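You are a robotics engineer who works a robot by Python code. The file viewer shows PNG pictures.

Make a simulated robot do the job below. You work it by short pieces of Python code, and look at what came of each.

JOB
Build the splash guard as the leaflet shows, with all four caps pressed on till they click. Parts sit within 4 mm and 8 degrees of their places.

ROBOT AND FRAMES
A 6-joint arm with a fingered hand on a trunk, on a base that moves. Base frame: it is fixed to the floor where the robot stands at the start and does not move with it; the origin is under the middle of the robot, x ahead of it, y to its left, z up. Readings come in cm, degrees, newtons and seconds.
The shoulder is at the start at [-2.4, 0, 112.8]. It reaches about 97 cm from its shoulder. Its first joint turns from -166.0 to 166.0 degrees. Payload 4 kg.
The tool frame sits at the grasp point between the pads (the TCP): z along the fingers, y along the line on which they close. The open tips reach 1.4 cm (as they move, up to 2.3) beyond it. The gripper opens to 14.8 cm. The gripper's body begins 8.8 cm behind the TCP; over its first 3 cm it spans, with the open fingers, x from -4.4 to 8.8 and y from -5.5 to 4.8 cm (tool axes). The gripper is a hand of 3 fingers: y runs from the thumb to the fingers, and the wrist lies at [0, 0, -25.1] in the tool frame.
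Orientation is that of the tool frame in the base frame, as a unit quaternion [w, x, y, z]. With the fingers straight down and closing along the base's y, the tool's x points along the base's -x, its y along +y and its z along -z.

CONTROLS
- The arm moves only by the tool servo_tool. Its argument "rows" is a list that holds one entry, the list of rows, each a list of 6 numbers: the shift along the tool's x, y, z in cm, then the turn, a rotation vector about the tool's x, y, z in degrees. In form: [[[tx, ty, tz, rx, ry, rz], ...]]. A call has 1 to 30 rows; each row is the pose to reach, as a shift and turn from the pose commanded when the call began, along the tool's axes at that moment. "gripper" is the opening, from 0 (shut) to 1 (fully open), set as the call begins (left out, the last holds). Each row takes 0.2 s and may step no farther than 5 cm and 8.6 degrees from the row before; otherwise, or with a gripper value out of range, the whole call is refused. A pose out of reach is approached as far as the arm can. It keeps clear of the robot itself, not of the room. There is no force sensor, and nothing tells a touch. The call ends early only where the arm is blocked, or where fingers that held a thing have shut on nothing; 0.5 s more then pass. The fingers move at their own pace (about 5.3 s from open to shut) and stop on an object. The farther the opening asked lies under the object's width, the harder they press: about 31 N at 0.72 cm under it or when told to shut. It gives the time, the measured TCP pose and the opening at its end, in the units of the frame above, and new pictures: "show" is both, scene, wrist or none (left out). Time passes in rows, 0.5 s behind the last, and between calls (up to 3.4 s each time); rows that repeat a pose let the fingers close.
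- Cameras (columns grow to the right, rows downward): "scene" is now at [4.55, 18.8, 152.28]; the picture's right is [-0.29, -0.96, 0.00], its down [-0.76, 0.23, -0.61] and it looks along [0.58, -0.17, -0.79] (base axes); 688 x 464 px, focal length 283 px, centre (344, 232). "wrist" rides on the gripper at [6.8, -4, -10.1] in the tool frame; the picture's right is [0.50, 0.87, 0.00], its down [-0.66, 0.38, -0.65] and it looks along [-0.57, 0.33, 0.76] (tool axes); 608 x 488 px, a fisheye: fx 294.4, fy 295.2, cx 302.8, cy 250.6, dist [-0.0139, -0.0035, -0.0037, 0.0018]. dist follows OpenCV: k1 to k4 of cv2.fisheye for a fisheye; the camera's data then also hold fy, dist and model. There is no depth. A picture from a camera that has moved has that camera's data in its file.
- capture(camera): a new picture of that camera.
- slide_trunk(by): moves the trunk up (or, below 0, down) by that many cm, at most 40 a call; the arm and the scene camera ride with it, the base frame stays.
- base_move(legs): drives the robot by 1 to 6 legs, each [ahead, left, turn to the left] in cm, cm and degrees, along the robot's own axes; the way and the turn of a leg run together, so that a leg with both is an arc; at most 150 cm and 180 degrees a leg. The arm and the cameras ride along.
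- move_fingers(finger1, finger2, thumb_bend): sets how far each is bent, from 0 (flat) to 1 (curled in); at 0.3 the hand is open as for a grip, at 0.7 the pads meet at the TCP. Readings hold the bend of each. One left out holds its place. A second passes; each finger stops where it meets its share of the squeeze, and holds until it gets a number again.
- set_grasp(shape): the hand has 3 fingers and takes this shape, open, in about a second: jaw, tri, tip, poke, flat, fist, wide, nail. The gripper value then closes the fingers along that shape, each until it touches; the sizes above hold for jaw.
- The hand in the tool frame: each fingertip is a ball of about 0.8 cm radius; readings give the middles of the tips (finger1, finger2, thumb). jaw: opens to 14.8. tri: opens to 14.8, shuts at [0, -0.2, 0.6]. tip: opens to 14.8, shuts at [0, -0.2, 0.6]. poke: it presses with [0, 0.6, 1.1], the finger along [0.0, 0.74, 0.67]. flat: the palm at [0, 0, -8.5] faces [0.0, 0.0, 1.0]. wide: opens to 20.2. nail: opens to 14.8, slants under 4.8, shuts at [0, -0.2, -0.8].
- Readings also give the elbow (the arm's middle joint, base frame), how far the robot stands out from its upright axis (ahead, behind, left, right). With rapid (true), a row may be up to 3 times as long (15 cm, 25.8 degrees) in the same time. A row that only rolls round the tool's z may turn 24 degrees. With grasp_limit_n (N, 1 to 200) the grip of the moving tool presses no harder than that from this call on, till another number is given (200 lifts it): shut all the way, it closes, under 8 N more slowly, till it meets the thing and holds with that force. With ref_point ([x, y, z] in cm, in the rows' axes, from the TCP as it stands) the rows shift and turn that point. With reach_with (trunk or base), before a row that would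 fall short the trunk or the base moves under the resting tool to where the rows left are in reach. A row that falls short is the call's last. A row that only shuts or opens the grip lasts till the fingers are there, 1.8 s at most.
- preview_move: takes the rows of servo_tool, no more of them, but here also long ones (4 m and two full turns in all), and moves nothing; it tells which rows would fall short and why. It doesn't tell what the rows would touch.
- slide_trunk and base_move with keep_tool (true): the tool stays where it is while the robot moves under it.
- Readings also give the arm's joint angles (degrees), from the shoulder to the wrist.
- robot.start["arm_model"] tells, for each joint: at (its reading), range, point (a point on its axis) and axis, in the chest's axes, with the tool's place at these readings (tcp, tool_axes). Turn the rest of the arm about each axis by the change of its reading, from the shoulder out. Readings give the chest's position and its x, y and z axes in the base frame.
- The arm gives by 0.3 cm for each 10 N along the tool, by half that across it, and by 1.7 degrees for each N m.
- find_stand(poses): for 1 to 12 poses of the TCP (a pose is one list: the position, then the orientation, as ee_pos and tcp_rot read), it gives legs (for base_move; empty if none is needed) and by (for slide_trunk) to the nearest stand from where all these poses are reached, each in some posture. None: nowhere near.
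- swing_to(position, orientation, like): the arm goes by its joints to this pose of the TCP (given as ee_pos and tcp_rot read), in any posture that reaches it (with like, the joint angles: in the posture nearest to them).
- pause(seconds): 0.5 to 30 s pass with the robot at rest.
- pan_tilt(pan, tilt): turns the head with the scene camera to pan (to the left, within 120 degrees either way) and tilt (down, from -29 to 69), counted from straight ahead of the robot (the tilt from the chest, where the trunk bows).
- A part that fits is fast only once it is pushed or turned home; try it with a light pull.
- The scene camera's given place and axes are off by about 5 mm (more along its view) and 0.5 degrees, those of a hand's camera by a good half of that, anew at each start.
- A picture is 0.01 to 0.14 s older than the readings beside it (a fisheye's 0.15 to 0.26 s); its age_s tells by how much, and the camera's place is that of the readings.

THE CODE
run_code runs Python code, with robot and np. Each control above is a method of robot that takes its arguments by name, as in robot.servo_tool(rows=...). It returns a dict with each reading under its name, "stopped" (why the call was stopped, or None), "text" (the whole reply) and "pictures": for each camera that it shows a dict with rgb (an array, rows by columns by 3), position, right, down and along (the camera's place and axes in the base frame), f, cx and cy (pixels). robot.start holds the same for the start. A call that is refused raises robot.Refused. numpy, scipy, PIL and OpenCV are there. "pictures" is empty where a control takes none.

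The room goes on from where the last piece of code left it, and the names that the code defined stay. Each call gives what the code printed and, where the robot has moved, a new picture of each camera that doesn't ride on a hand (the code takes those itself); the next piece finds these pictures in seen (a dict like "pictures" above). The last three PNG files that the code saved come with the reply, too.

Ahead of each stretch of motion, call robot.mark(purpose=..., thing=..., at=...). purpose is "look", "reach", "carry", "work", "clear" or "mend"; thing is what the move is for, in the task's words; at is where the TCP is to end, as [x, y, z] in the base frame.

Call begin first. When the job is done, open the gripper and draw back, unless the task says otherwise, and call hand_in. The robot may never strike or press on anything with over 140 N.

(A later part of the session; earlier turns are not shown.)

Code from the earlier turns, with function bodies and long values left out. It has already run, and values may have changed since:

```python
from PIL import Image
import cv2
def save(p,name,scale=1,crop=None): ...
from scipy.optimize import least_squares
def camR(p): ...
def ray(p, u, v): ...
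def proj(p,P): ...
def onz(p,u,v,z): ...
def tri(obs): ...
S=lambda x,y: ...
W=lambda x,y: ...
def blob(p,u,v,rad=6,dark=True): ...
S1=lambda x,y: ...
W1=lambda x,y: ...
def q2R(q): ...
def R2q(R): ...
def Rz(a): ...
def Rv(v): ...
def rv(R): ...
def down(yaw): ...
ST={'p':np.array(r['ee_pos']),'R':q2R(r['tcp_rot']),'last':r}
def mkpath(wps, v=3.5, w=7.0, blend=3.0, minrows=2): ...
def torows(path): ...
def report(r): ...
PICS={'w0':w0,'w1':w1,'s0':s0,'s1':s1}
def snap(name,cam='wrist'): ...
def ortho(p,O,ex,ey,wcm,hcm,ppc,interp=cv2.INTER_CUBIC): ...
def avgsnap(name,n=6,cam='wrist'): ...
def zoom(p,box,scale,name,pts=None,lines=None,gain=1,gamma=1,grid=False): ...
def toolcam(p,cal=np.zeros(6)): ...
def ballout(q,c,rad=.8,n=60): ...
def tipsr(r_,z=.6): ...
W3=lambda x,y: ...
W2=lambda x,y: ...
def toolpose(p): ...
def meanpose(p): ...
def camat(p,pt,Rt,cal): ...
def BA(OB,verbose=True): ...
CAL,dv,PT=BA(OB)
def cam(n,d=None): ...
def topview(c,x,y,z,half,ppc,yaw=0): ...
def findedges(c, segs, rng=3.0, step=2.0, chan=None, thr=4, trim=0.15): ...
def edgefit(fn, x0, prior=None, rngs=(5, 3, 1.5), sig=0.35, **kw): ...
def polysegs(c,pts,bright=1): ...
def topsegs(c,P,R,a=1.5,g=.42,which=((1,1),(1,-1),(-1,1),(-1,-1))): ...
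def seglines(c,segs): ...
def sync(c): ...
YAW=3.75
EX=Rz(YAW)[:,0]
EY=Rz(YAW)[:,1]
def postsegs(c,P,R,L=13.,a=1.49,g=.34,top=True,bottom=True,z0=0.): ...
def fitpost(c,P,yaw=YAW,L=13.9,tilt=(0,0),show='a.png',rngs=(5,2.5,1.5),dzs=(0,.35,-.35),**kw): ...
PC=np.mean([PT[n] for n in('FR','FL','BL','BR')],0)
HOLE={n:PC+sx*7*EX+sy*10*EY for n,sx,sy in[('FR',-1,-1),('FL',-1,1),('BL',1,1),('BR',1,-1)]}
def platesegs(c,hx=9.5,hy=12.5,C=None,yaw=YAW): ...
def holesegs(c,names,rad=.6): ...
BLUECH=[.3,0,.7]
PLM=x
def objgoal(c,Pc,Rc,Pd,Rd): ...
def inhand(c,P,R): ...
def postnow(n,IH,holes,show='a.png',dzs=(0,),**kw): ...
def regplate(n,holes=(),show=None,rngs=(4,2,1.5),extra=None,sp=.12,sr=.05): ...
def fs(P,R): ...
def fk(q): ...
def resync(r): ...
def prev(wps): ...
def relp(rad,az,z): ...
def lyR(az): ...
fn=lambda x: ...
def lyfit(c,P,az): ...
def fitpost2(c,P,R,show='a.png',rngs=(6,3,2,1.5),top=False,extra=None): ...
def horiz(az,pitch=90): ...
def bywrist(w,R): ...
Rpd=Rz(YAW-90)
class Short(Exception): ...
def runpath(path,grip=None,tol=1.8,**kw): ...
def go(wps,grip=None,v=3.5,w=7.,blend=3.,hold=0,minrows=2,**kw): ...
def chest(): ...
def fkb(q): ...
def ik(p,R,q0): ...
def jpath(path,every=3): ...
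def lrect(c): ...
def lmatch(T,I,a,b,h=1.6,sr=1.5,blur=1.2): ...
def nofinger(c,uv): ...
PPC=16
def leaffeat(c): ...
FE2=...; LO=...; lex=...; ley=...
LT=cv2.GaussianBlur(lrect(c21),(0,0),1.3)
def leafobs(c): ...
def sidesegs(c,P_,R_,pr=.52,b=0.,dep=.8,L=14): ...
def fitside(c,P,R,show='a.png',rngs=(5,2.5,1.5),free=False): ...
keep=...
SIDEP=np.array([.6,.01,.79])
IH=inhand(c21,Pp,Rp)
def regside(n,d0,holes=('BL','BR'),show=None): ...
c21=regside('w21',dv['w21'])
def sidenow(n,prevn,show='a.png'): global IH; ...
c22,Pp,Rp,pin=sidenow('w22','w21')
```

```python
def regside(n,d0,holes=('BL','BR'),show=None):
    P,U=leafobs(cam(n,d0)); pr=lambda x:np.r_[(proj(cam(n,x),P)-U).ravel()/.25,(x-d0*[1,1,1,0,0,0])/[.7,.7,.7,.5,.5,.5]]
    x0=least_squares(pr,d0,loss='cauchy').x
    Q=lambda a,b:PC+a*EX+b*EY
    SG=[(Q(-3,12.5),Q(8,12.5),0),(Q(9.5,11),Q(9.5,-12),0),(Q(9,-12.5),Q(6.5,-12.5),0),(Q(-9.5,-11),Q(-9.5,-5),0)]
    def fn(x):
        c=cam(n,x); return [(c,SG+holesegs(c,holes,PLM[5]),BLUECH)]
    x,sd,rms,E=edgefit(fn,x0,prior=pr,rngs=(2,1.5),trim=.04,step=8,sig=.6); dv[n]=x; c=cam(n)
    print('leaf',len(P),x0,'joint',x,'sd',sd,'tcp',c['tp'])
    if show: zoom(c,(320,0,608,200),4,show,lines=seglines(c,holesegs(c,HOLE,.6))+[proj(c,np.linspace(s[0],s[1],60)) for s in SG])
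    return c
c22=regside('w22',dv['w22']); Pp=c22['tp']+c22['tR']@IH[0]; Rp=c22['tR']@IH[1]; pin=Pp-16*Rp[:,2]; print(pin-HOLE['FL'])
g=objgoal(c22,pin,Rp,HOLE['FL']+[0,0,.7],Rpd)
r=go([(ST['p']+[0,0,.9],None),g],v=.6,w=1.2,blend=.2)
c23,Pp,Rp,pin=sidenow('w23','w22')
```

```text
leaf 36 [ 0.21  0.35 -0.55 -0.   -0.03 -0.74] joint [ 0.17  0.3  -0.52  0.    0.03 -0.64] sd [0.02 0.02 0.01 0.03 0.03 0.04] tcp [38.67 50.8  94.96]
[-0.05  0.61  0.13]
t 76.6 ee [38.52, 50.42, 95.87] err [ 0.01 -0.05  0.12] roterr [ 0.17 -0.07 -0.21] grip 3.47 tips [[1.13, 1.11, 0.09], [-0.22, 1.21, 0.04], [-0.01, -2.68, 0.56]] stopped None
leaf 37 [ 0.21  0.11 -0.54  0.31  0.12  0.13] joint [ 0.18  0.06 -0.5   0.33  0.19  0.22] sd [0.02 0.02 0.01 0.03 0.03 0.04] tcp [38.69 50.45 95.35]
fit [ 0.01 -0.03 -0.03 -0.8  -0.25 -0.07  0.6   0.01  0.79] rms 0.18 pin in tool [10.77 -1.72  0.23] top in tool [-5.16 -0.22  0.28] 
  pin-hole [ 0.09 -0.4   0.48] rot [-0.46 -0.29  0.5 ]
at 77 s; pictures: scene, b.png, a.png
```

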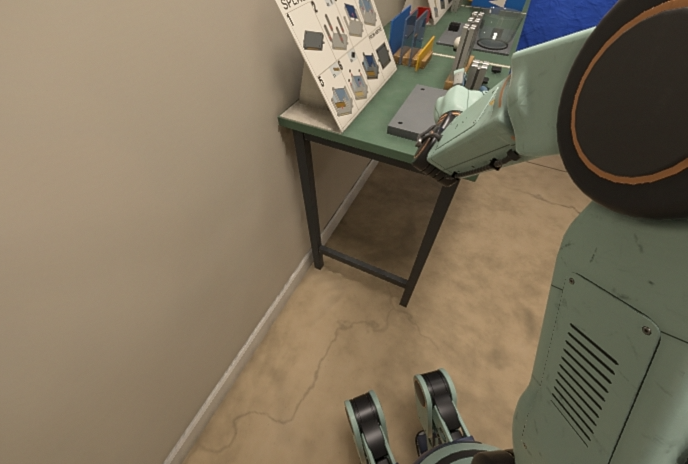

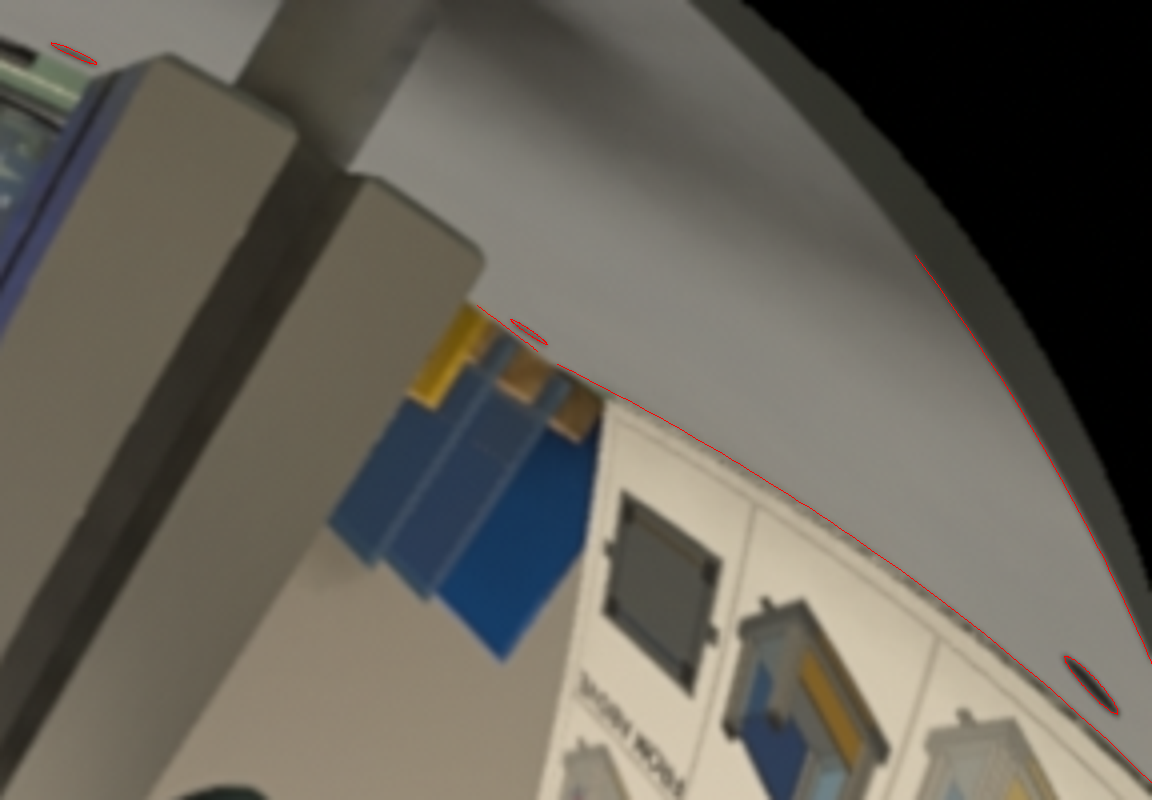

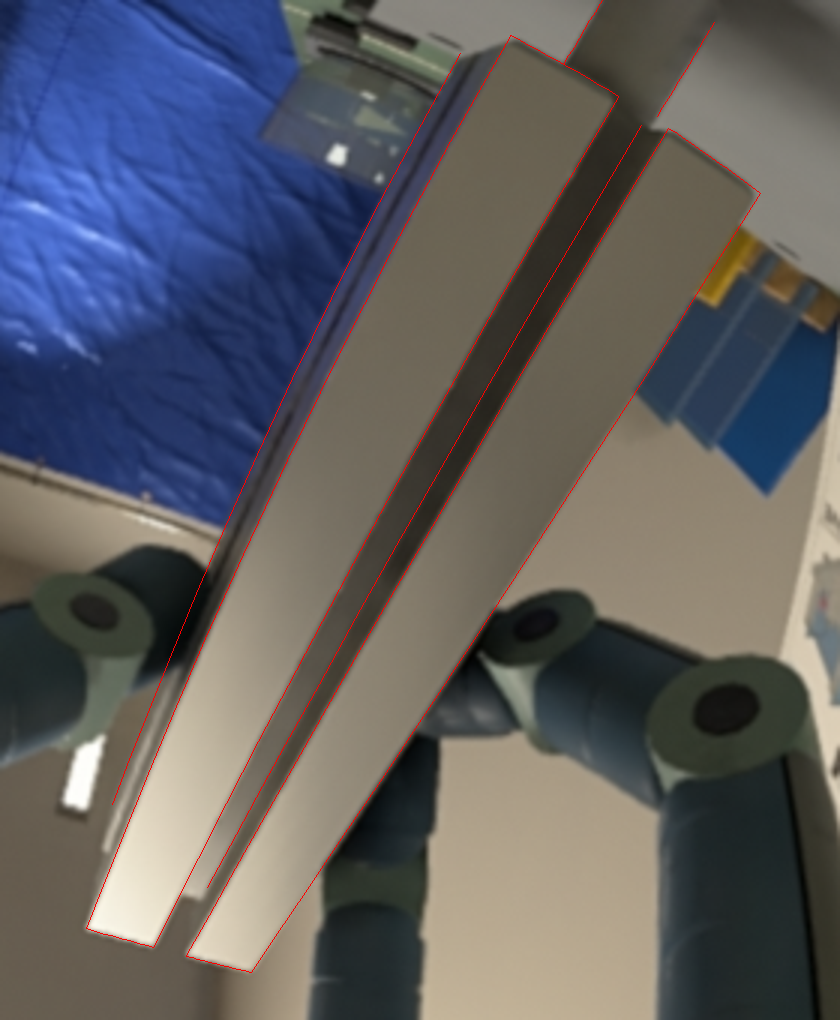

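```python
r=go([(ST['p']+[-.09,.38,-.12],None)],v=.3)
c24,Pp,Rp,pin=sidenow('w24','w23',show=None)
```

```text
t 77.4 ee [38.45, 50.63, 95.72] err [ 0.03 -0.22  0.09] roterr [ 0.17  0.05 -0.33] grip 3.47 tips [[1.13, 1.11, 0.09], [-0.22, 1.21, 0.04], [-0.01, -2.68, 0.56]] stopped None
leaf 37 [ 0.24  0.15 -0.6  -0.03  0.01  0.05] joint [ 0.2   0.09 -0.58 -0.02  0.05  0.15] sd [0.02 0.03 0.01 0.03 0.03 0.04] tcp [38.65 50.72 95.11]
fit [ 0.   -0.   -0.   -0.02 -0.01 -0.    0.6   0.01  0.79] rms 0.18 pin in tool [10.77 -1.72  0.23] top in tool [-5.16 -0.22  0.28] 
  pin-hole [ 0.09 -0.19  0.24] rot [-0.77 -0.47  0.41]
at 77 s; pictures: scene
```

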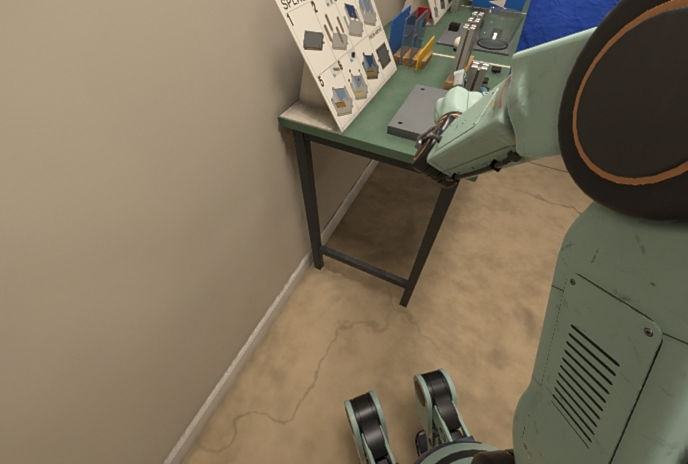

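```python
r=go([(ST['p']+[-.12,.17,0.02],None)],v=.3)
c25,Pp,Rp,pin=sidenow('w25','w24',show=None)
```

```text
t 78.0 ee [38.35, 50.72, 95.67] err [ 0.05 -0.3   0.02] roterr [ 0.17  0.05 -0.33] grip 3.47 tips [[1.13, 1.11, 0.09], [-0.22, 1.21, 0.04], [-0.01, -2.68, 0.56]] stopped None
leaf 37 [ 0.17  0.14 -0.56 -0.06 -0.01  0.07] joint [ 0.14  0.08 -0.53 -0.05  0.04  0.17] sd [0.02 0.03 0.01 0.03 0.03 0.04] tcp [38.51 50.84 95.14]
fit [-0.    0.    0.    0.    0.   -0.    0.6   0.01  0.79] rms 0.18 pin in tool [10.77 -1.72  0.23] top in tool [-5.16 -0.22  0.28] 
  pin-hole [-0.04 -0.07  0.27] rot [-0.78 -0.48  0.42]
at 78 s; pictures: scene
```

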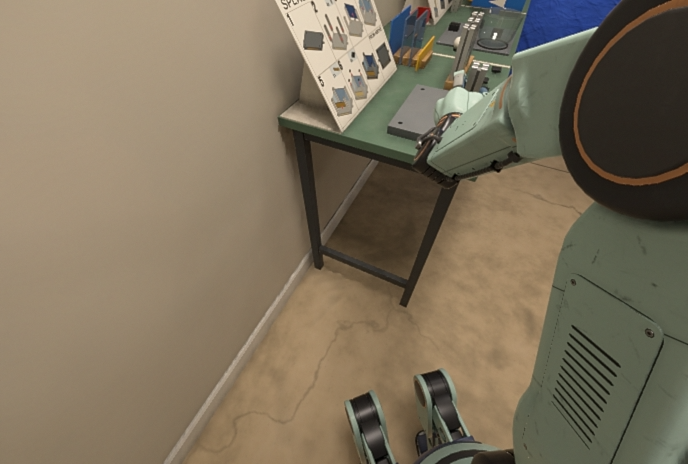

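```python
r=go([(ST['p']+[0,.03,-.55],None)],v=.3)
c26,Pp,Rp,pin=sidenow('w26','w25',show=None)
```

```text
t 79.0 ee [38.43, 50.66, 95.11] err [ 0.13 -0.39  0.01] roterr [ 0.17  0.05 -0.33] grip 3.44 tips [[1.13, 1.11, 0.09], [-0.22, 1.21, 0.04], [-0.01, -2.68, 0.56]] stopped None
leaf 36 [ 0.1   0.24 -0.48 -0.03 -0.04  0.13] joint [ 0.06  0.19 -0.45 -0.03  0.01  0.23] sd [0.02 0.03 0.01 0.03 0.03 0.04] tcp [38.46 50.94 94.65]
fit [ 0.01 -0.01 -0.01 -0.38 -0.22  0.    0.6   0.01  0.79] rms 0.17 pin in tool [10.78 -1.68  0.3 ] top in tool [-5.15 -0.24  0.24] 
  pin-hole [-0.04 -0.04 -0.23] rot [-1.18 -0.74  0.44]
at 79 s; pictures: scene
```

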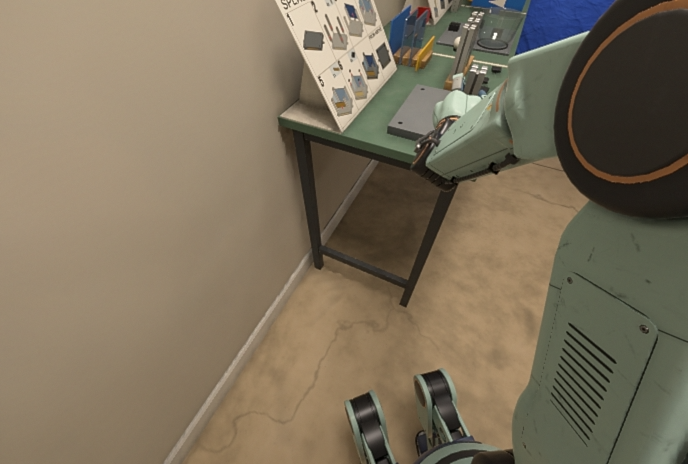

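```python
r=go([(ST['p']+[.13,-.2,-.3],None),(ST['p']+[.15,-.24,-1.1],Rz(-.4)@ST['R'])],v=.3,blend=.1)
c27,Pp,Rp,pin=sidenow('w27','w26')
```

```text
t 80.5 ee [38.52, 50.49, 93.91] err [ 0.07 -0.32 -0.09] roterr [0.16 0.05 0.3 ] grip 3.47 tips [[1.13, 1.11, 0.09], [-0.22, 1.21, 0.04], [-0.01, -2.68, 0.56]] stopped None
leaf 35 [ 0.16  0.31 -0.35 -0.07 -0.09 -0.  ] joint [ 0.13  0.26 -0.32 -0.04 -0.05  0.09] sd [0.03 0.03 0.01 0.03 0.03 0.05] tcp [38.62 50.81 93.56]
fit [ 0.07 -0.07  0.07  0.09  0.3   2.32  0.6   0.01  0.79] rms 0.25 pin in tool [10.71 -1.65  0.36] top in tool [-5.22 -0.14  0.34] 
  pin-hole [ 0.14 -0.22 -1.24] rot [-1.05 -0.41  2.74]
at 81 s; pictures: scene, b.png, a.png
```

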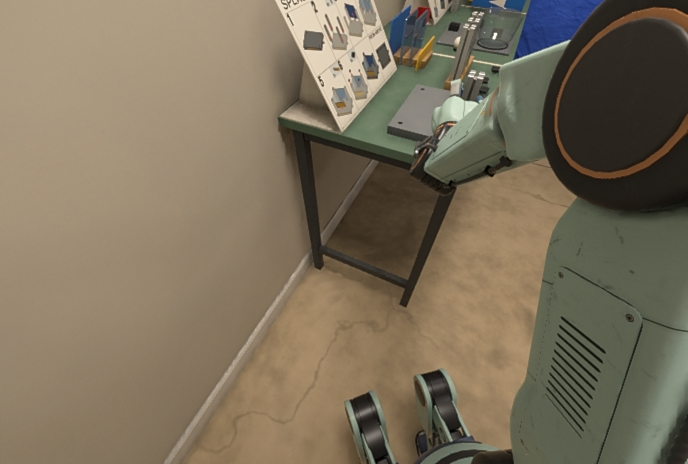

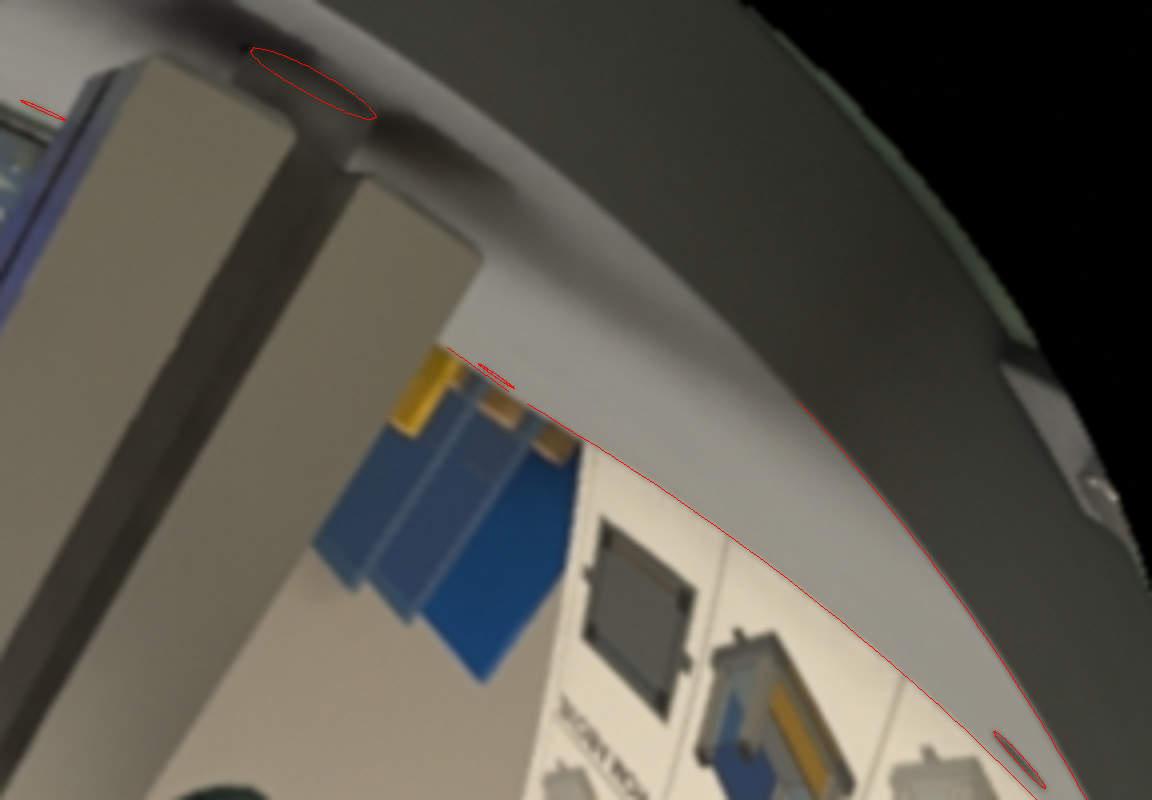

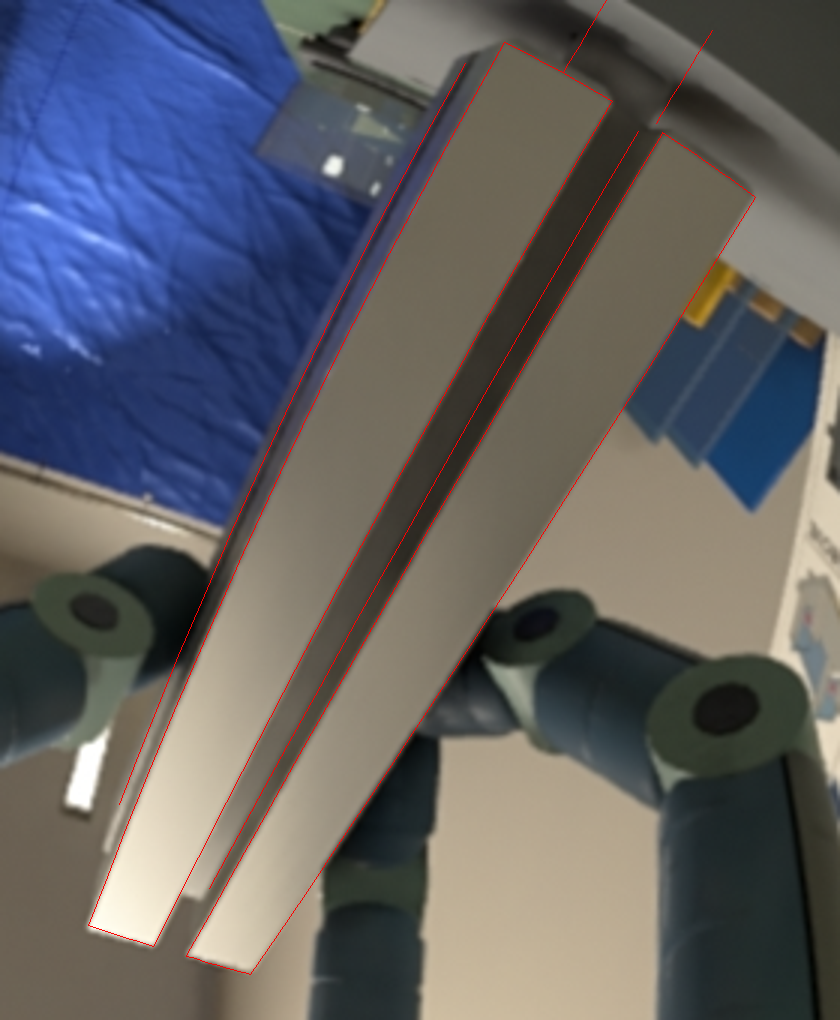

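```python
_ss=sidesegs
def sidesegs(c,P_,R_,*a): return _ss(c,P_,R_,*a)[:-2]
c=cam('w26'); IH=(np.array([-5.15,-.24,.24]),IH[1]@Rz(-2.3))
robot.mark(purpose='work',thing='press the post home in the front left hole',at=(ST['p']+[0,0,-1.05]).tolist())
r=go([(ST['p']+[.02,-.1,-1.05],None)],v=.3)
c28,Pp,Rp,pin=sidenow('w28','w27')
```

```text
t 82.0 ee [38.46, 50.36, 93.37] err [-0.01 -0.35  0.42] roterr [-0.24  0.08  0.22] grip 3.47 tips [[1.13, 1.11, 0.09], [-0.2, 1.2, 0.1], [-0.01, -2.68, 0.56]] stopped None
leaf 35 [ 0.2   0.25 -0.56  0.05 -0.05  0.03] joint [ 0.17  0.22 -0.52  0.11  0.    0.09] sd [0.03 0.04 0.01 0.03 0.03 0.06] tcp [38.67 50.69 92.83]
fit [0.01 0.03 0.07 1.43 0.2  0.03 0.6  0.01 0.79] rms 0.18 pin in tool [10.71 -1.74  0.  ] top in tool [-5.21 -0.22  0.39] 
  pin-hole [ 0.04 -0.05 -1.97] rot [ 0.1  -0.16  0.43]
at 82 s; pictures: scene, b.png, a.png
```

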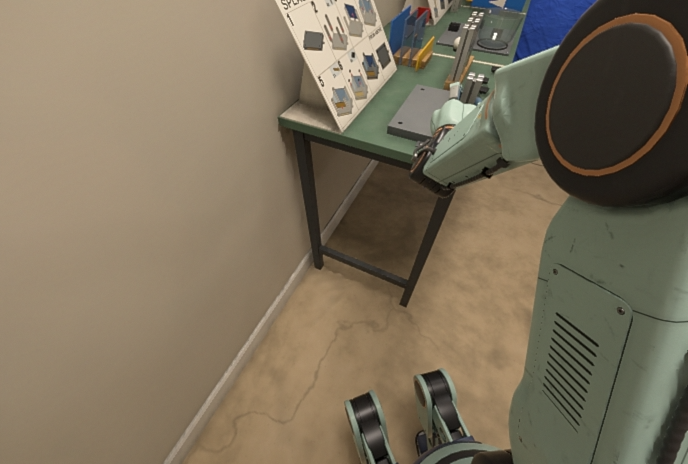

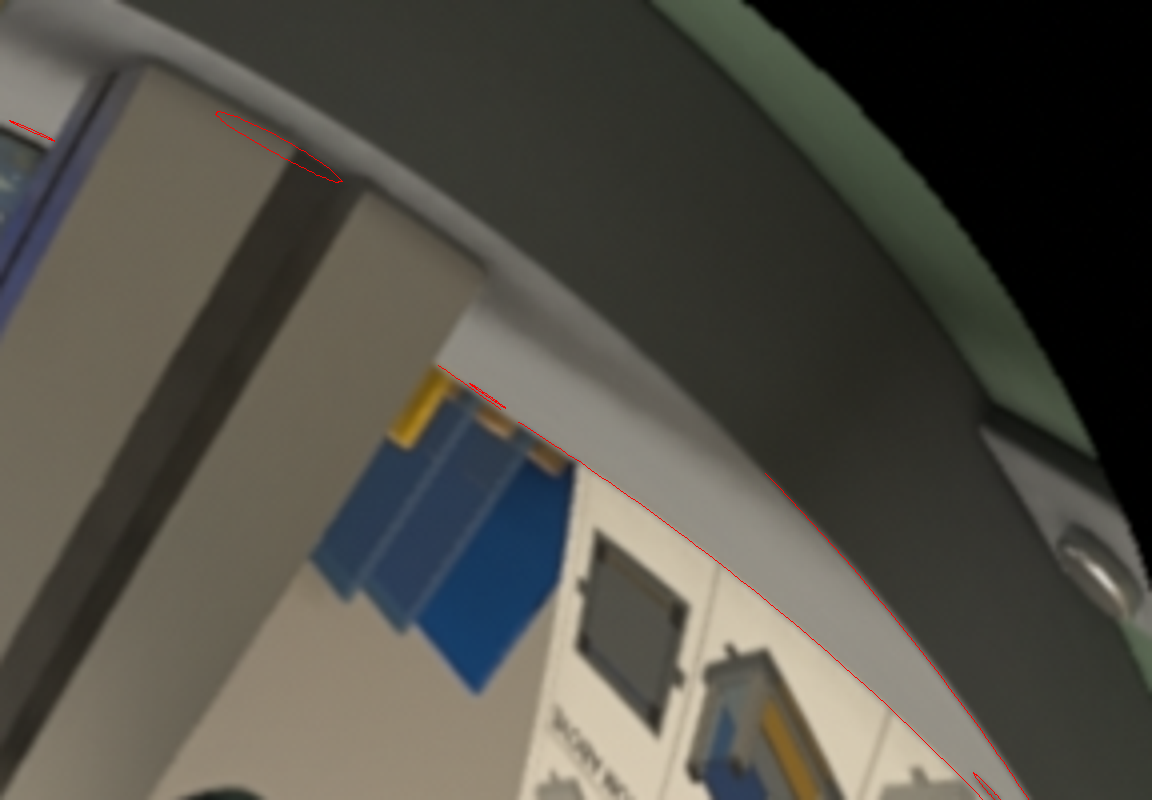

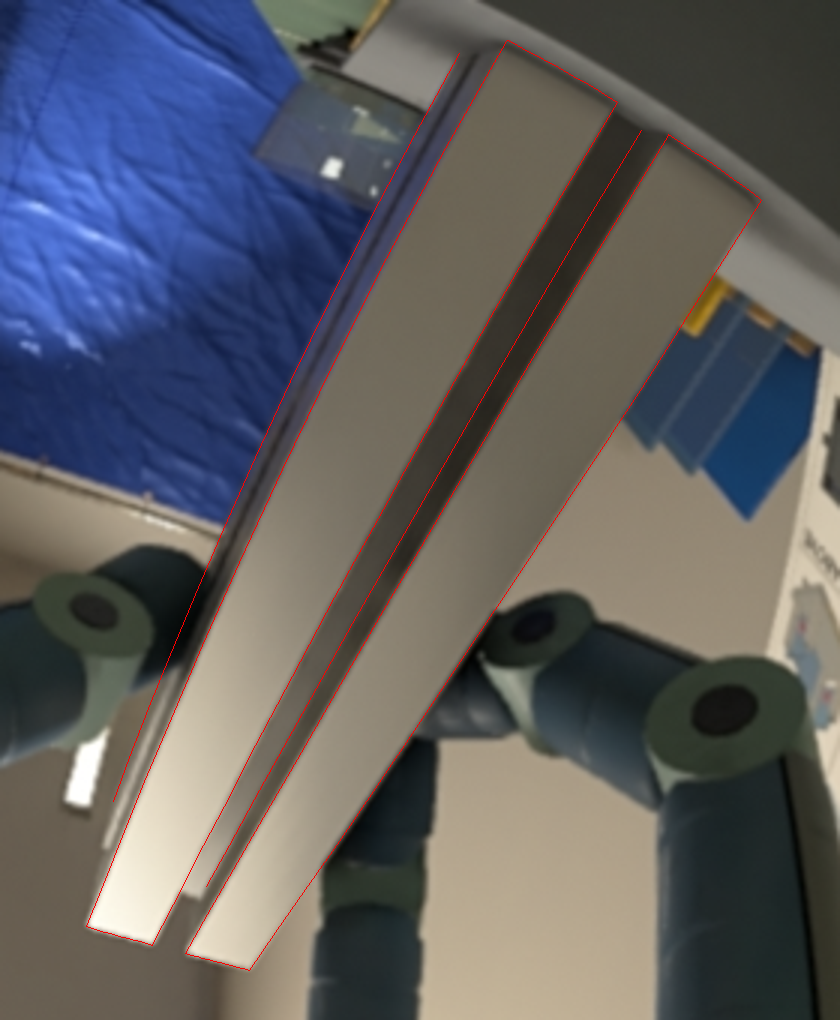

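```python
robot.mark(purpose='clear',thing='front left post',at=[38,60,122])
r=go([(ST['p']+[0,0,.25],None)],grip=.5,hold=5)
r=go([(ST['p']+4*EY,None),(ST['p']+9*EY+[0,0,2],None)],v=2)
w29=avgsnap('w29',3); save(w29,'a.png',2)
r=robot.slide_trunk(by=27.6); resync(r); print(r['text'])
RB=np.array(r['robot x, y, heading'])
path=mkpath([(relp(43,-22,109),down(RB[2]+YAW))],3.5,6,8); jpath(path); print(robot.preview_move(rows=[torows(path)])['text'])
```

```text
t 83.5 ee [38.61, 50.45, 93.14] err [ 0.14 -0.26 -0.06] roterr [ 0.17 -0.07  0.19] grip 7.42 tips [[3.77, 2.3, 0.66], [-3.85, 2.28, 0.54], [-0.01, -4.53, 0.63]] stopped None
t 85.2 ee [37.84, 59.35, 95.14] err [-0.04 -0.34 -0.06] roterr [ 0.14 -0.01 -0.33] grip 7.42 tips [[3.9, 2.35, 0.59], [-3.85, 2.28, 0.54], [-0.01, -4.53, 0.63]] stopped None
time_s: 89.1
ee_pos: [37.92, 59.6, 122.79]
tcp_rot: [0.551, 0.498, 0.493, -0.453]
grip_width: 7.42
shape: jaw
bend: [0.5, 0.5, 0.5]
fingertips: [[3.9, 2.35, 0.59], [-3.85, 2.28, 0.54], [-0.01, -4.53, 0.63]]
joint angles: [2.6, 8.4, 0.0, 127.7, -135.8, 63.0, 71.6]
elbow: [19.38, 101.52, 147.81]
trunk travel left (down, up): [-27.8, 3.9]
robot x, y, heading: [11.68, 110.08, -44.0]
stands out: [57.5, 27.6, 35.1, 26.0]
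chest position: [7.47, 113.64, 113.15]
chest axes: [[0.7173, -0.6847, -0.1288], [0.6905, 0.7233, 0.0], [0.0932, -0.0889, 0.9917]]
head pan, tilt: [-16.7, 52.6]
0 [ 37.67  59.91 122.4 ] [   3.    7.  129. -136.   59.   70.] 0.0
3 [ 36.2   61.8  120.08] [   7.   -2.  131. -135.   38.   60.] 0.0
6 [ 34.72  63.69 117.75] [  13.   -6.  129. -119.   15.   34.] 0.0
9 [ 33.25  65.58 115.43] [ 17.  -7. 124. -18.  13. -75.] 0.0
12 [ 31.78  67.46 113.11] [  21.   -3.  118.    3.   31. -104.] 0.0
15 [ 30.3   69.35 110.78] [  22.    3.  110.    5.   48. -113.] 0.0
18 [ 29.17  70.8  109.  ] [  22.    8.  105.    3.   60. -117.] 0.0
max step [ 1.78  3.06  0.    2.44 45.28  7.62 48.04]
every row is in reach
fingertips at the last pose, as now bent (base frame): [[27.6, 74.9, 108.4], [33.5, 69.9, 108.4], [26.2, 67.2, 108.5]]
at 89 s; pictures: scene, a.png
```

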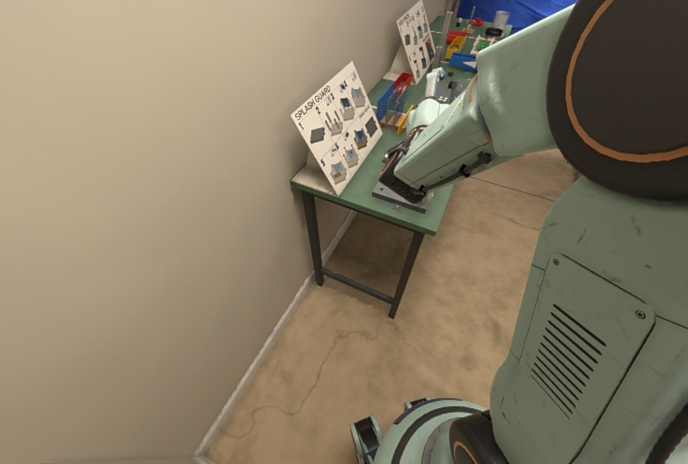

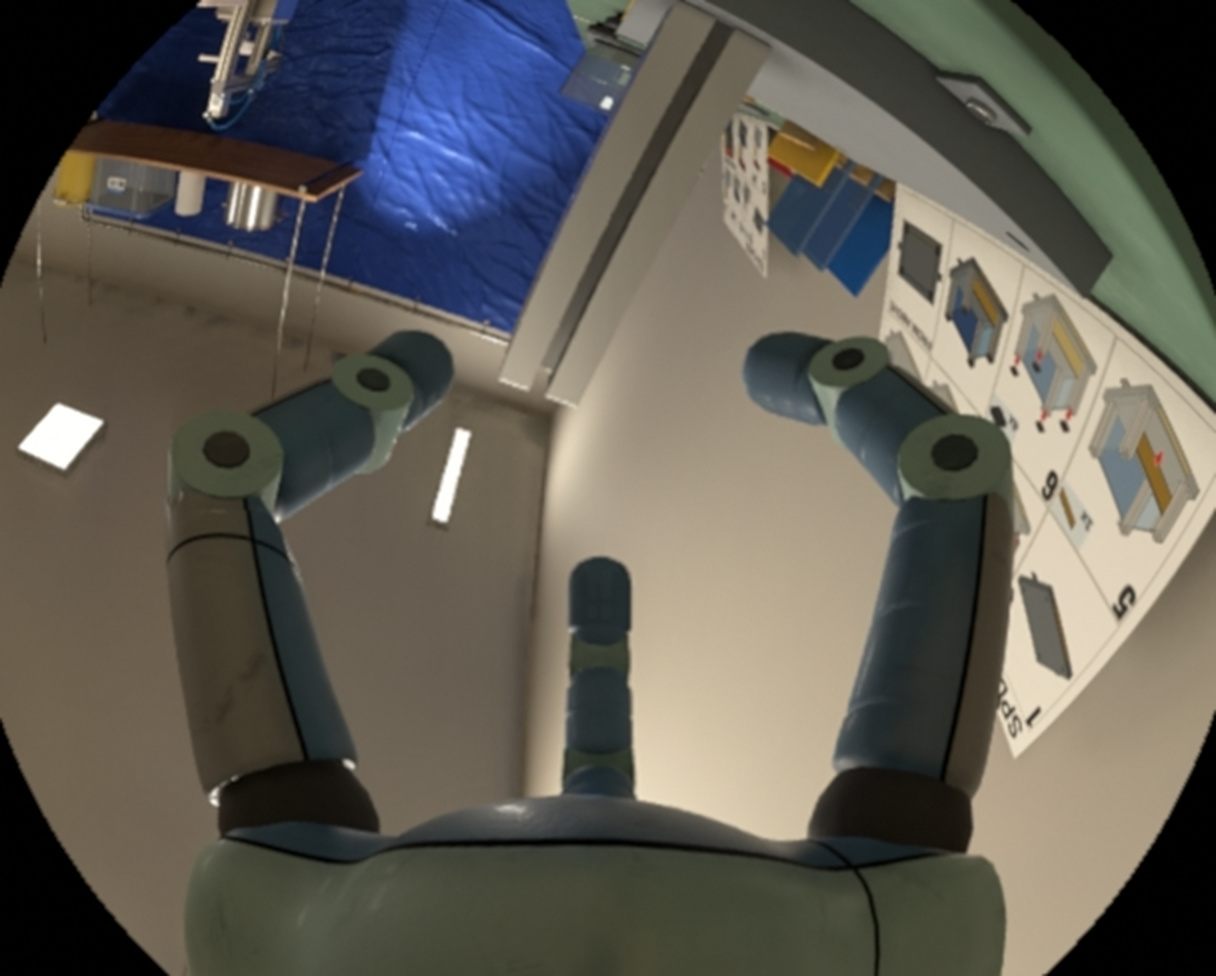

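```python
robot.mark(purpose='mend',thing='return to the rack for the second post',at=[47.9,7.4,108])
r=robot.swing_to(position=relp(44,-24,108).tolist(),orientation=[float(a) for a in R2q(down(RB[2]+YAW))],like=[22,8,0,105,3,60,-117]); resync(r); print(r['text'])
RB=np.array(r['robot x, y, heading'])
def arcleg(RB,goal):
    d=Rz(-RB[2])[:2,:2]@(np.array(goal[:2])-RB[:2]); th=np.radians(goal[2]-RB[2])
    if abs(th)<1e-4: return [float(d[0]),float(d[1]),0.]
    V=np.array([[np.sin(th),-(1-np.cos(th))],[1-np.cos(th),np.sin(th)]])/th; u=np.linalg.solve(V,d)
    return [float(u[0]),float(u[1]),float(np.degrees(th))]
def arcpts(RB,leg):
    p=np.array(RB,float);o=[]
    for i in range(100):
        p[:2]+=Rz(p[2]+leg[2]/200)[:2,:2]@np.array(leg[:2])/100;p[2]+=leg[2]/100
        if i%20==19:o.append(p.copy())
    return np.array(o)
L1=arcleg(RB,[0,72,0]); print(L1,arcpts(RB,L1))
```

```text
time_s: 92.9
ee_pos: [28.06, 69.14, 107.78]
tcp_rot: [-0.003, 0.344, 0.939, 0.0]
grip_width: 7.42
shape: jaw
bend: [0.5, 0.5, 0.5]
fingertips: [[3.9, 2.35, 0.59], [-3.91, 2.3, 0.67], [-0.01, -4.53, 0.63]]
joint angles: [24.1, 10.0, 0.0, 104.2, 3.2, 59.1, -119.0]
elbow: [16.99, 98.89, 147.63]
trunk travel left (down, up): [-27.8, 3.9]
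robot x, y, heading: [11.7, 110.07, -44.0]
stands out: [47.0, 27.6, 35.1, 26.0]
chest position: [7.52, 113.51, 113.34]
chest axes: [[0.7173, -0.6847, -0.1294], [0.6905, 0.7233, 0.0], [0.0936, -0.0894, 0.9916]]
head pan, tilt: [-16.7, 52.6]
[3.498558630917586, -40.672877880615765, 44.0] [[  7.06 103.36 -35.2 ]
 [  3.5   96.02 -26.4 ]
 [  1.1   88.23 -17.6 ]
 [ -0.07  80.16  -8.8 ]
 [ -0.    72.    -0.  ]]
at 93 s; pictures: scene
```

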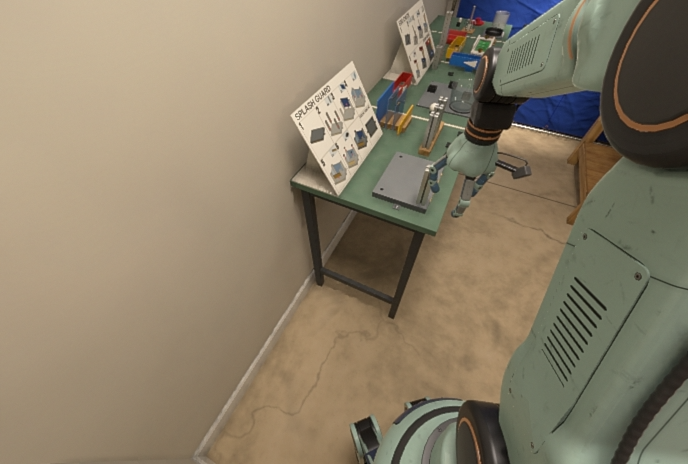

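```python
L1=arcleg(RB,[2,72,0]); L2=arcleg(np.array([2,72,0]),[7.5,26,0])
r=robot.base_move(legs=[L1,L2]); resync(r); print(r['text'])
w30=avgsnap('w30',3); save(w30,'a.png',2)
```

```text
time_s: 101.3
ee_pos: [47.53, 7.86, 107.93]
tcp_rot: [0.0, -0.031, 1.0, 0.0]
grip_width: 7.42
shape: jaw
bend: [0.5, 0.5, 0.5]
fingertips: [[3.9, 2.35, 0.59], [-3.91, 2.3, 0.67], [-0.01, -4.53, 0.63]]
joint angles: [24.3, 10.0, 0.0, 104.1, 3.7, 59.2, -119.4]
elbow: [18.75, 21.42, 147.57]
trunk travel left (down, up): [-27.8, 3.9]
robot x, y, heading: [7.47, 25.41, 0.4]
stands out: [47.0, 27.6, 35.2, 26.0]
chest position: [2.23, 25.55, 113.17]
chest axes: [[0.9916, 0.0045, -0.1294], [-0.0045, 1.0, -0.0003], [0.1294, 0.0009, 0.9916]]
head pan, tilt: [-16.7, 52.6]
at 101 s; pictures: scene, a.png
```

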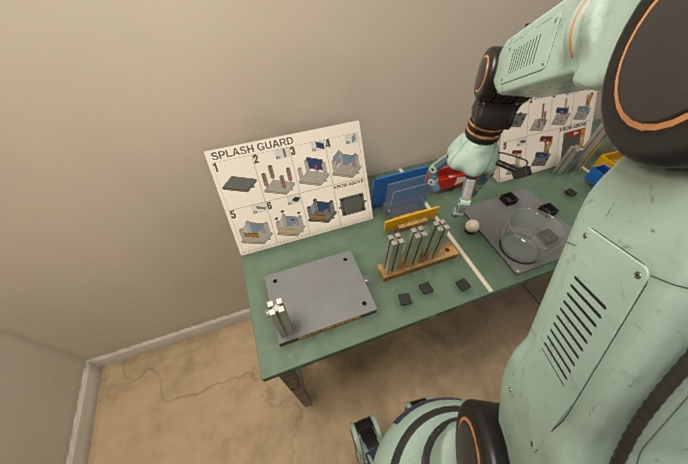

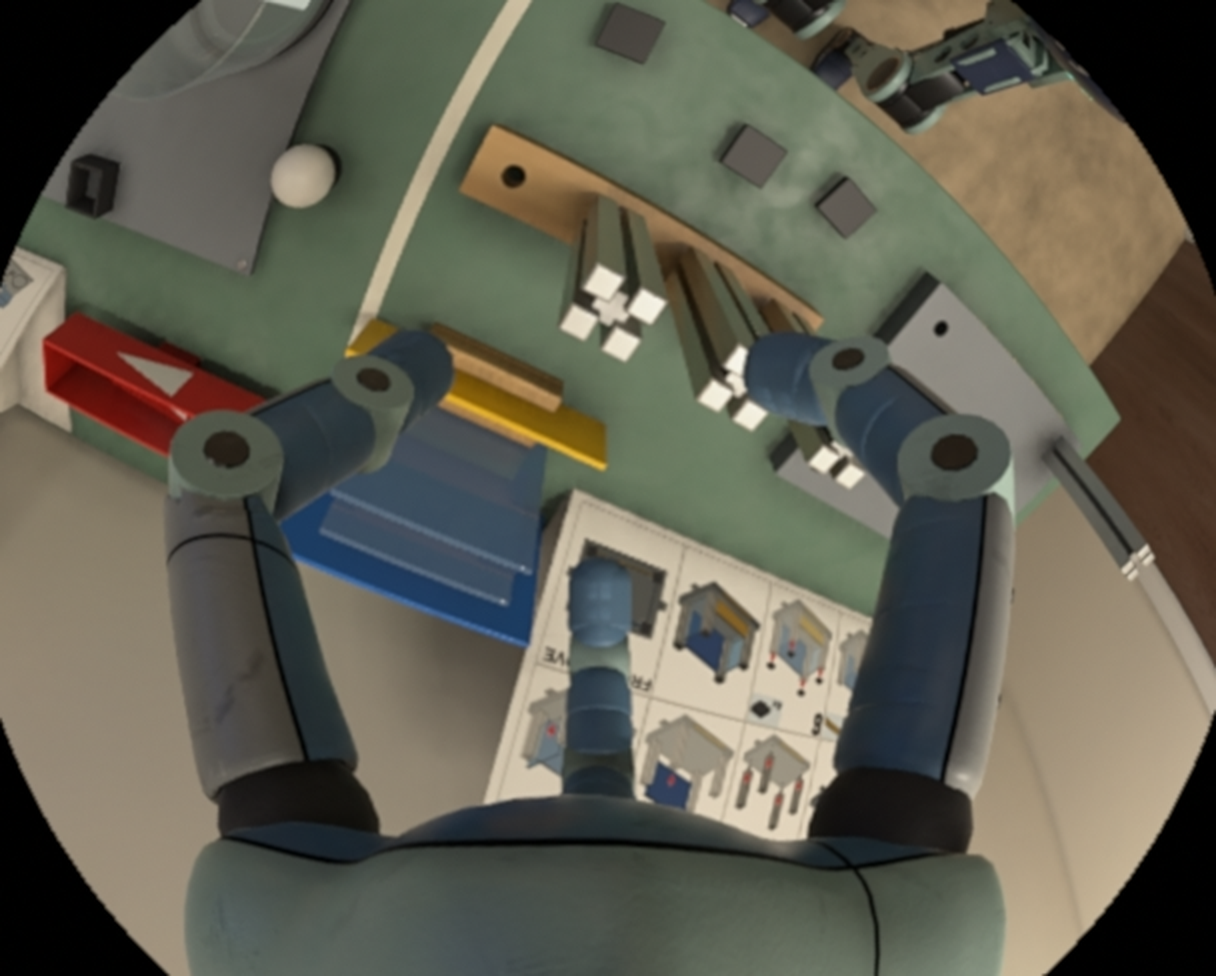

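```python
def fittop(c,P,yaw=YAW,show=None):
    best=None
    for dx in(-.4,0,.4):
      for dy in(-.4,0,.4):
        fn=lambda x:[(c,topsegs(c,x[:3],Rz(x[3]),1.465,.36))]
        x,sd,rms,E=edgefit(fn,[P[0]+dx,P[1]+dy,P[2],yaw],prior=lambda x:np.array([(x[2]-P[2])/.05]),rngs=(4,2))
        sc=sum(min(e[4],12) for e in findedges(c,fn(x)[0][1],.75))
        if best is None or sc>best[0]: best=(sc,x,rms)
    print('top',best[1],'rms %.2f'%best[2]); return best[1]
c30=cam('w30'); x=fittop(c30,[47.8,8.3,97.95])
G=np.r_[x[:2],94.9]-1.0*EY
robot.mark(purpose='reach',thing='second post in the rack',at=G.tolist())
r=go([(G+[0,0,5],down(YAW)),(G,None)],v=2.5,grip=.44)
avgsnap('w31',3);c31=cam('w31'); Pp,Rp,pin=fitpost(c31,x[:3],L=14)
```

```text
top [47.79  8.54 97.87  3.6 ] rms 0.22
t 103.0 ee [48.04, 7.72, 95.07] err [0.18 0.18 0.17] roterr [ 0.11  0.   -0.2 ] grip 6.4 tips [[3.51, 1.99, 0.61], [-3.49, 2.02, 0.64], [-0.02, -4.04, 0.52]] stopped None
post [47.75  8.48 97.84  3.7  -0.13 -0.17 13.91  0.3 ] rms 0.21 n 514 pin [47.79  8.45 82.04] top in tool [ 0.16  0.83 -2.8 ] pin in tool [ 0.1   0.76 13.  ]
at 103 s; pictures: scene, a.png
```

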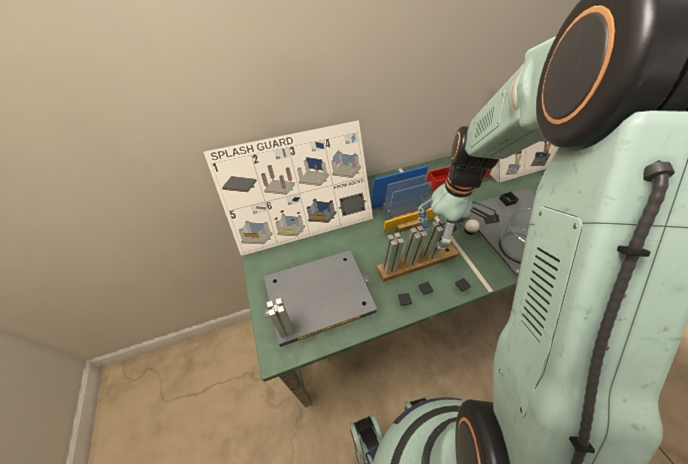

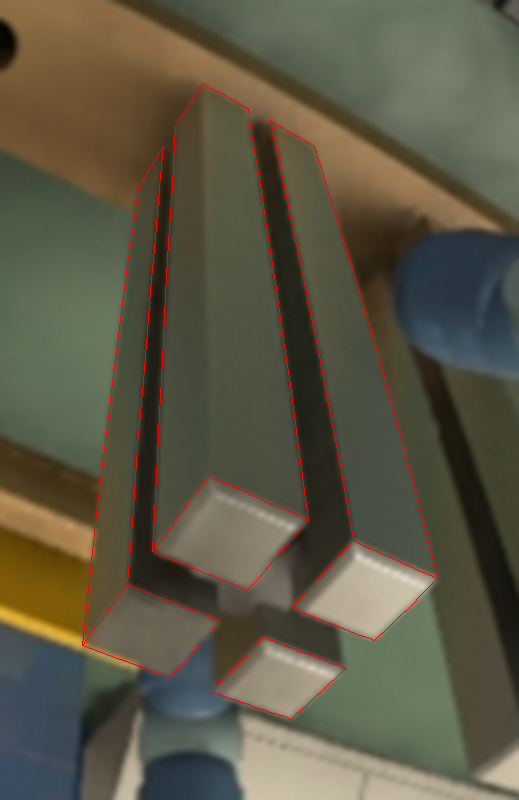

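```python
def grabpost(c,Pp,n):
    t=c['tR'].T@(Pp-c['tp']); d=c['tR']@[t[0]+.1,t[1]-1.0,0]; d[2]=0
    r=go([(ST['p']+d,None)],grip=0.0,hold=7)
    avgsnap(n,3);c=cam(n); P,R,pin=fitpost(c,Pp+[0,0,.3],L=14); return c,P,R,pin
c32,Pp,Rp,pin=grabpost(c31,Pp,'w32'); IH=inhand(c32,Pp,Rp)
```

```text
t 105.3 ee [47.77, 7.4, 94.89] err [ 0.16  0.05 -0.01] roterr [ 0.   0.  -0.2] grip 1.97 tips [[2.07, 1.16, 0.49], [-2.1, 1.14, 0.57], [0.04, -0.91, 0.62]] stopped None
post [47.84  8.61 98.11  3.6  -0.69  0.31 13.98  0.3 ] rms 0.22 n 487 pin [47.76  8.42 82.31] top in tool [-0.16  1.18 -3.17] pin in tool [-0.07  0.98 12.63]
at 105 s; pictures: scene, a.png
```

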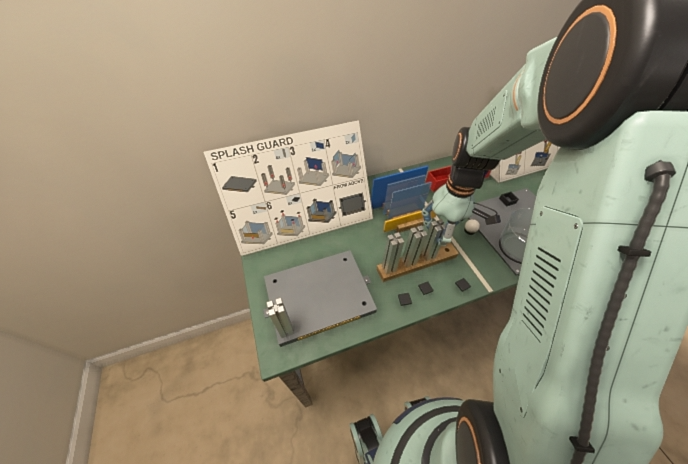

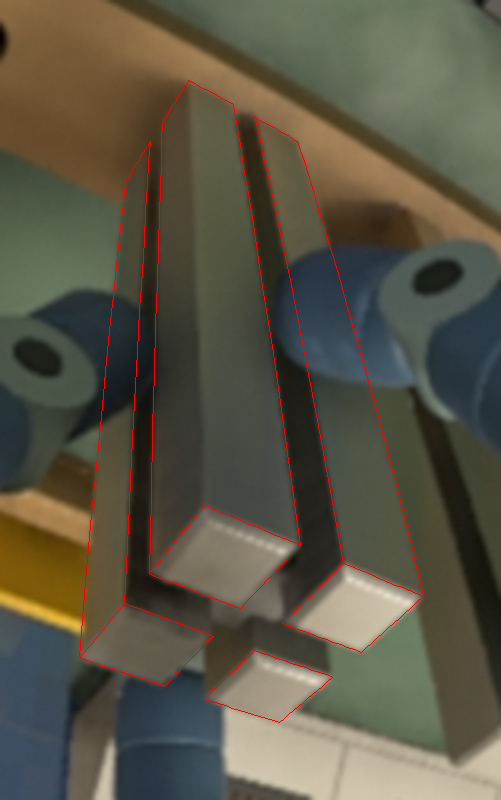

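```python
c=robot.capture(camera='wrist'); print(c['text'])
a=np.array(zoom(c['pictures']['wrist'],(130,100,480,350),2,None));b=np.array(zoom(PICS['w32'],(130,100,480,350),2,None));d=np.array(zoom(PICS['w6'],(130,100,480,350),2,None))
Image.fromarray(np.vstack([np.hstack([a,b]),np.hstack([d,d*0])])).save('a.png')
```

```text
taken
at 105 s; pictures: a.png
```

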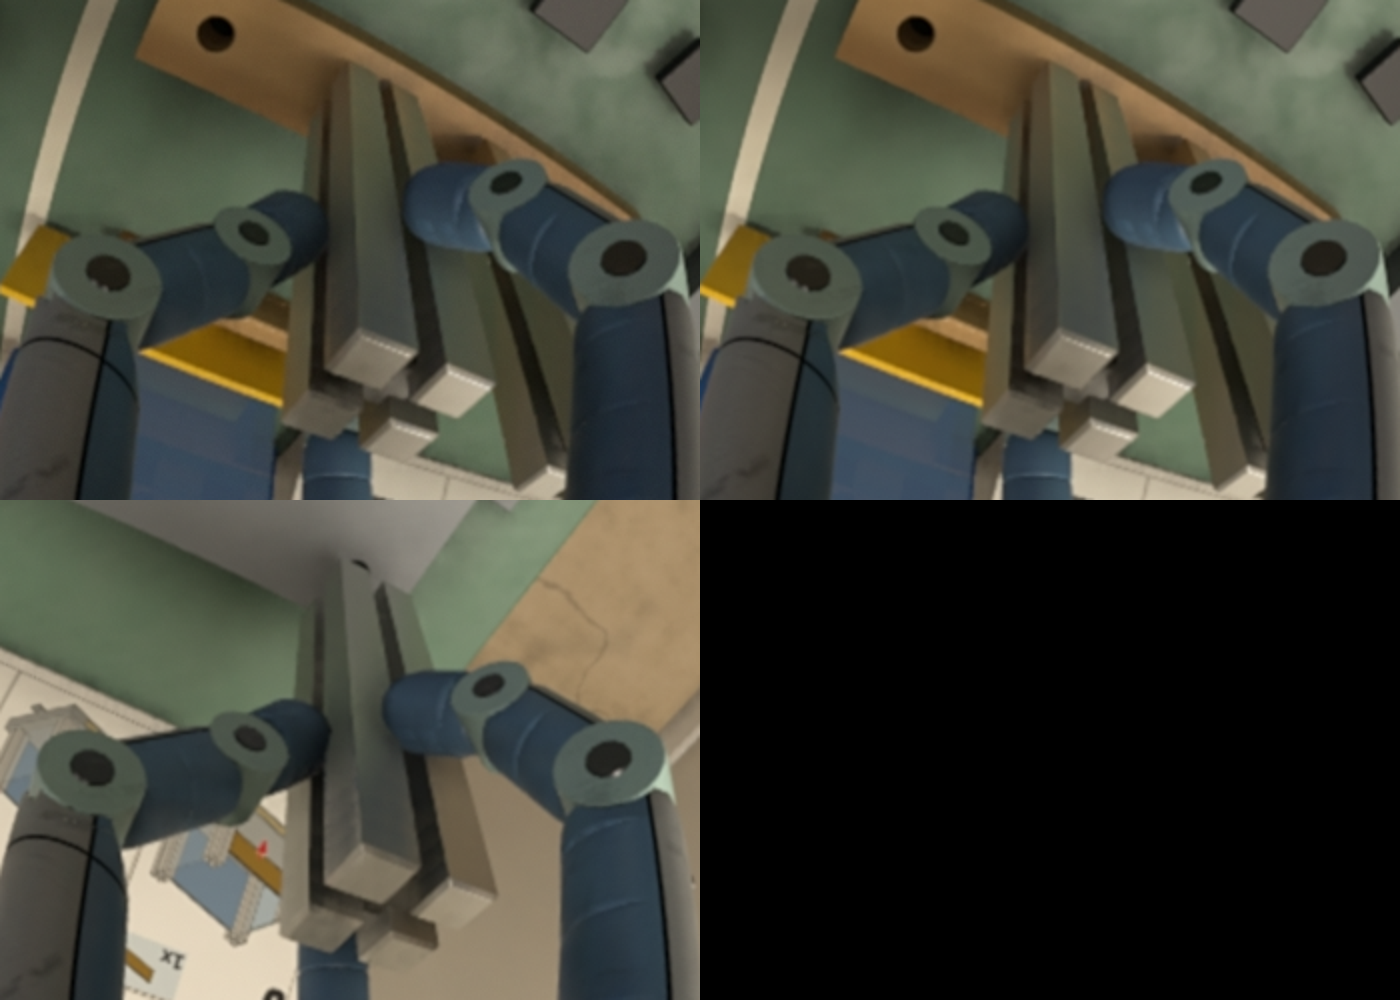

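```python
robot.mark(purpose='carry',thing='second post to the back left hole',at=[52,50.3,94.8])
p0=ST['p'].copy()
r=go([(p0+[0,0,1.0],None)],v=.4); print(r['bend'])
avgsnap('w33',3);c33=cam('w33'); Pp,Rp,pin=fitpost(c33,c33['tp']+c33['tR']@IH[0],L=14); IH=inhand(c33,Pp,Rp)
```

```text
t 106.7 ee [47.67, 7.53, 96.01] err [0.06 0.18 0.11] roterr [ 0.11  0.   -0.2 ] grip 1.95 tips [[2.03, 0.7, 0.36], [-1.96, 0.72, 0.36], [0.03, -0.29, 0.11]] stopped None
[0.64, 0.64, 0.7]
post [47.08  8.4  99.4   2.84  1.14 -2.6  14.04  0.3 ] rms 0.44 n 277 pin [47.79  8.71 83.62] top in tool [ 0.44  0.98 -3.41] pin in tool [-0.3   1.22 12.37]
at 107 s; pictures: scene, a.png
```

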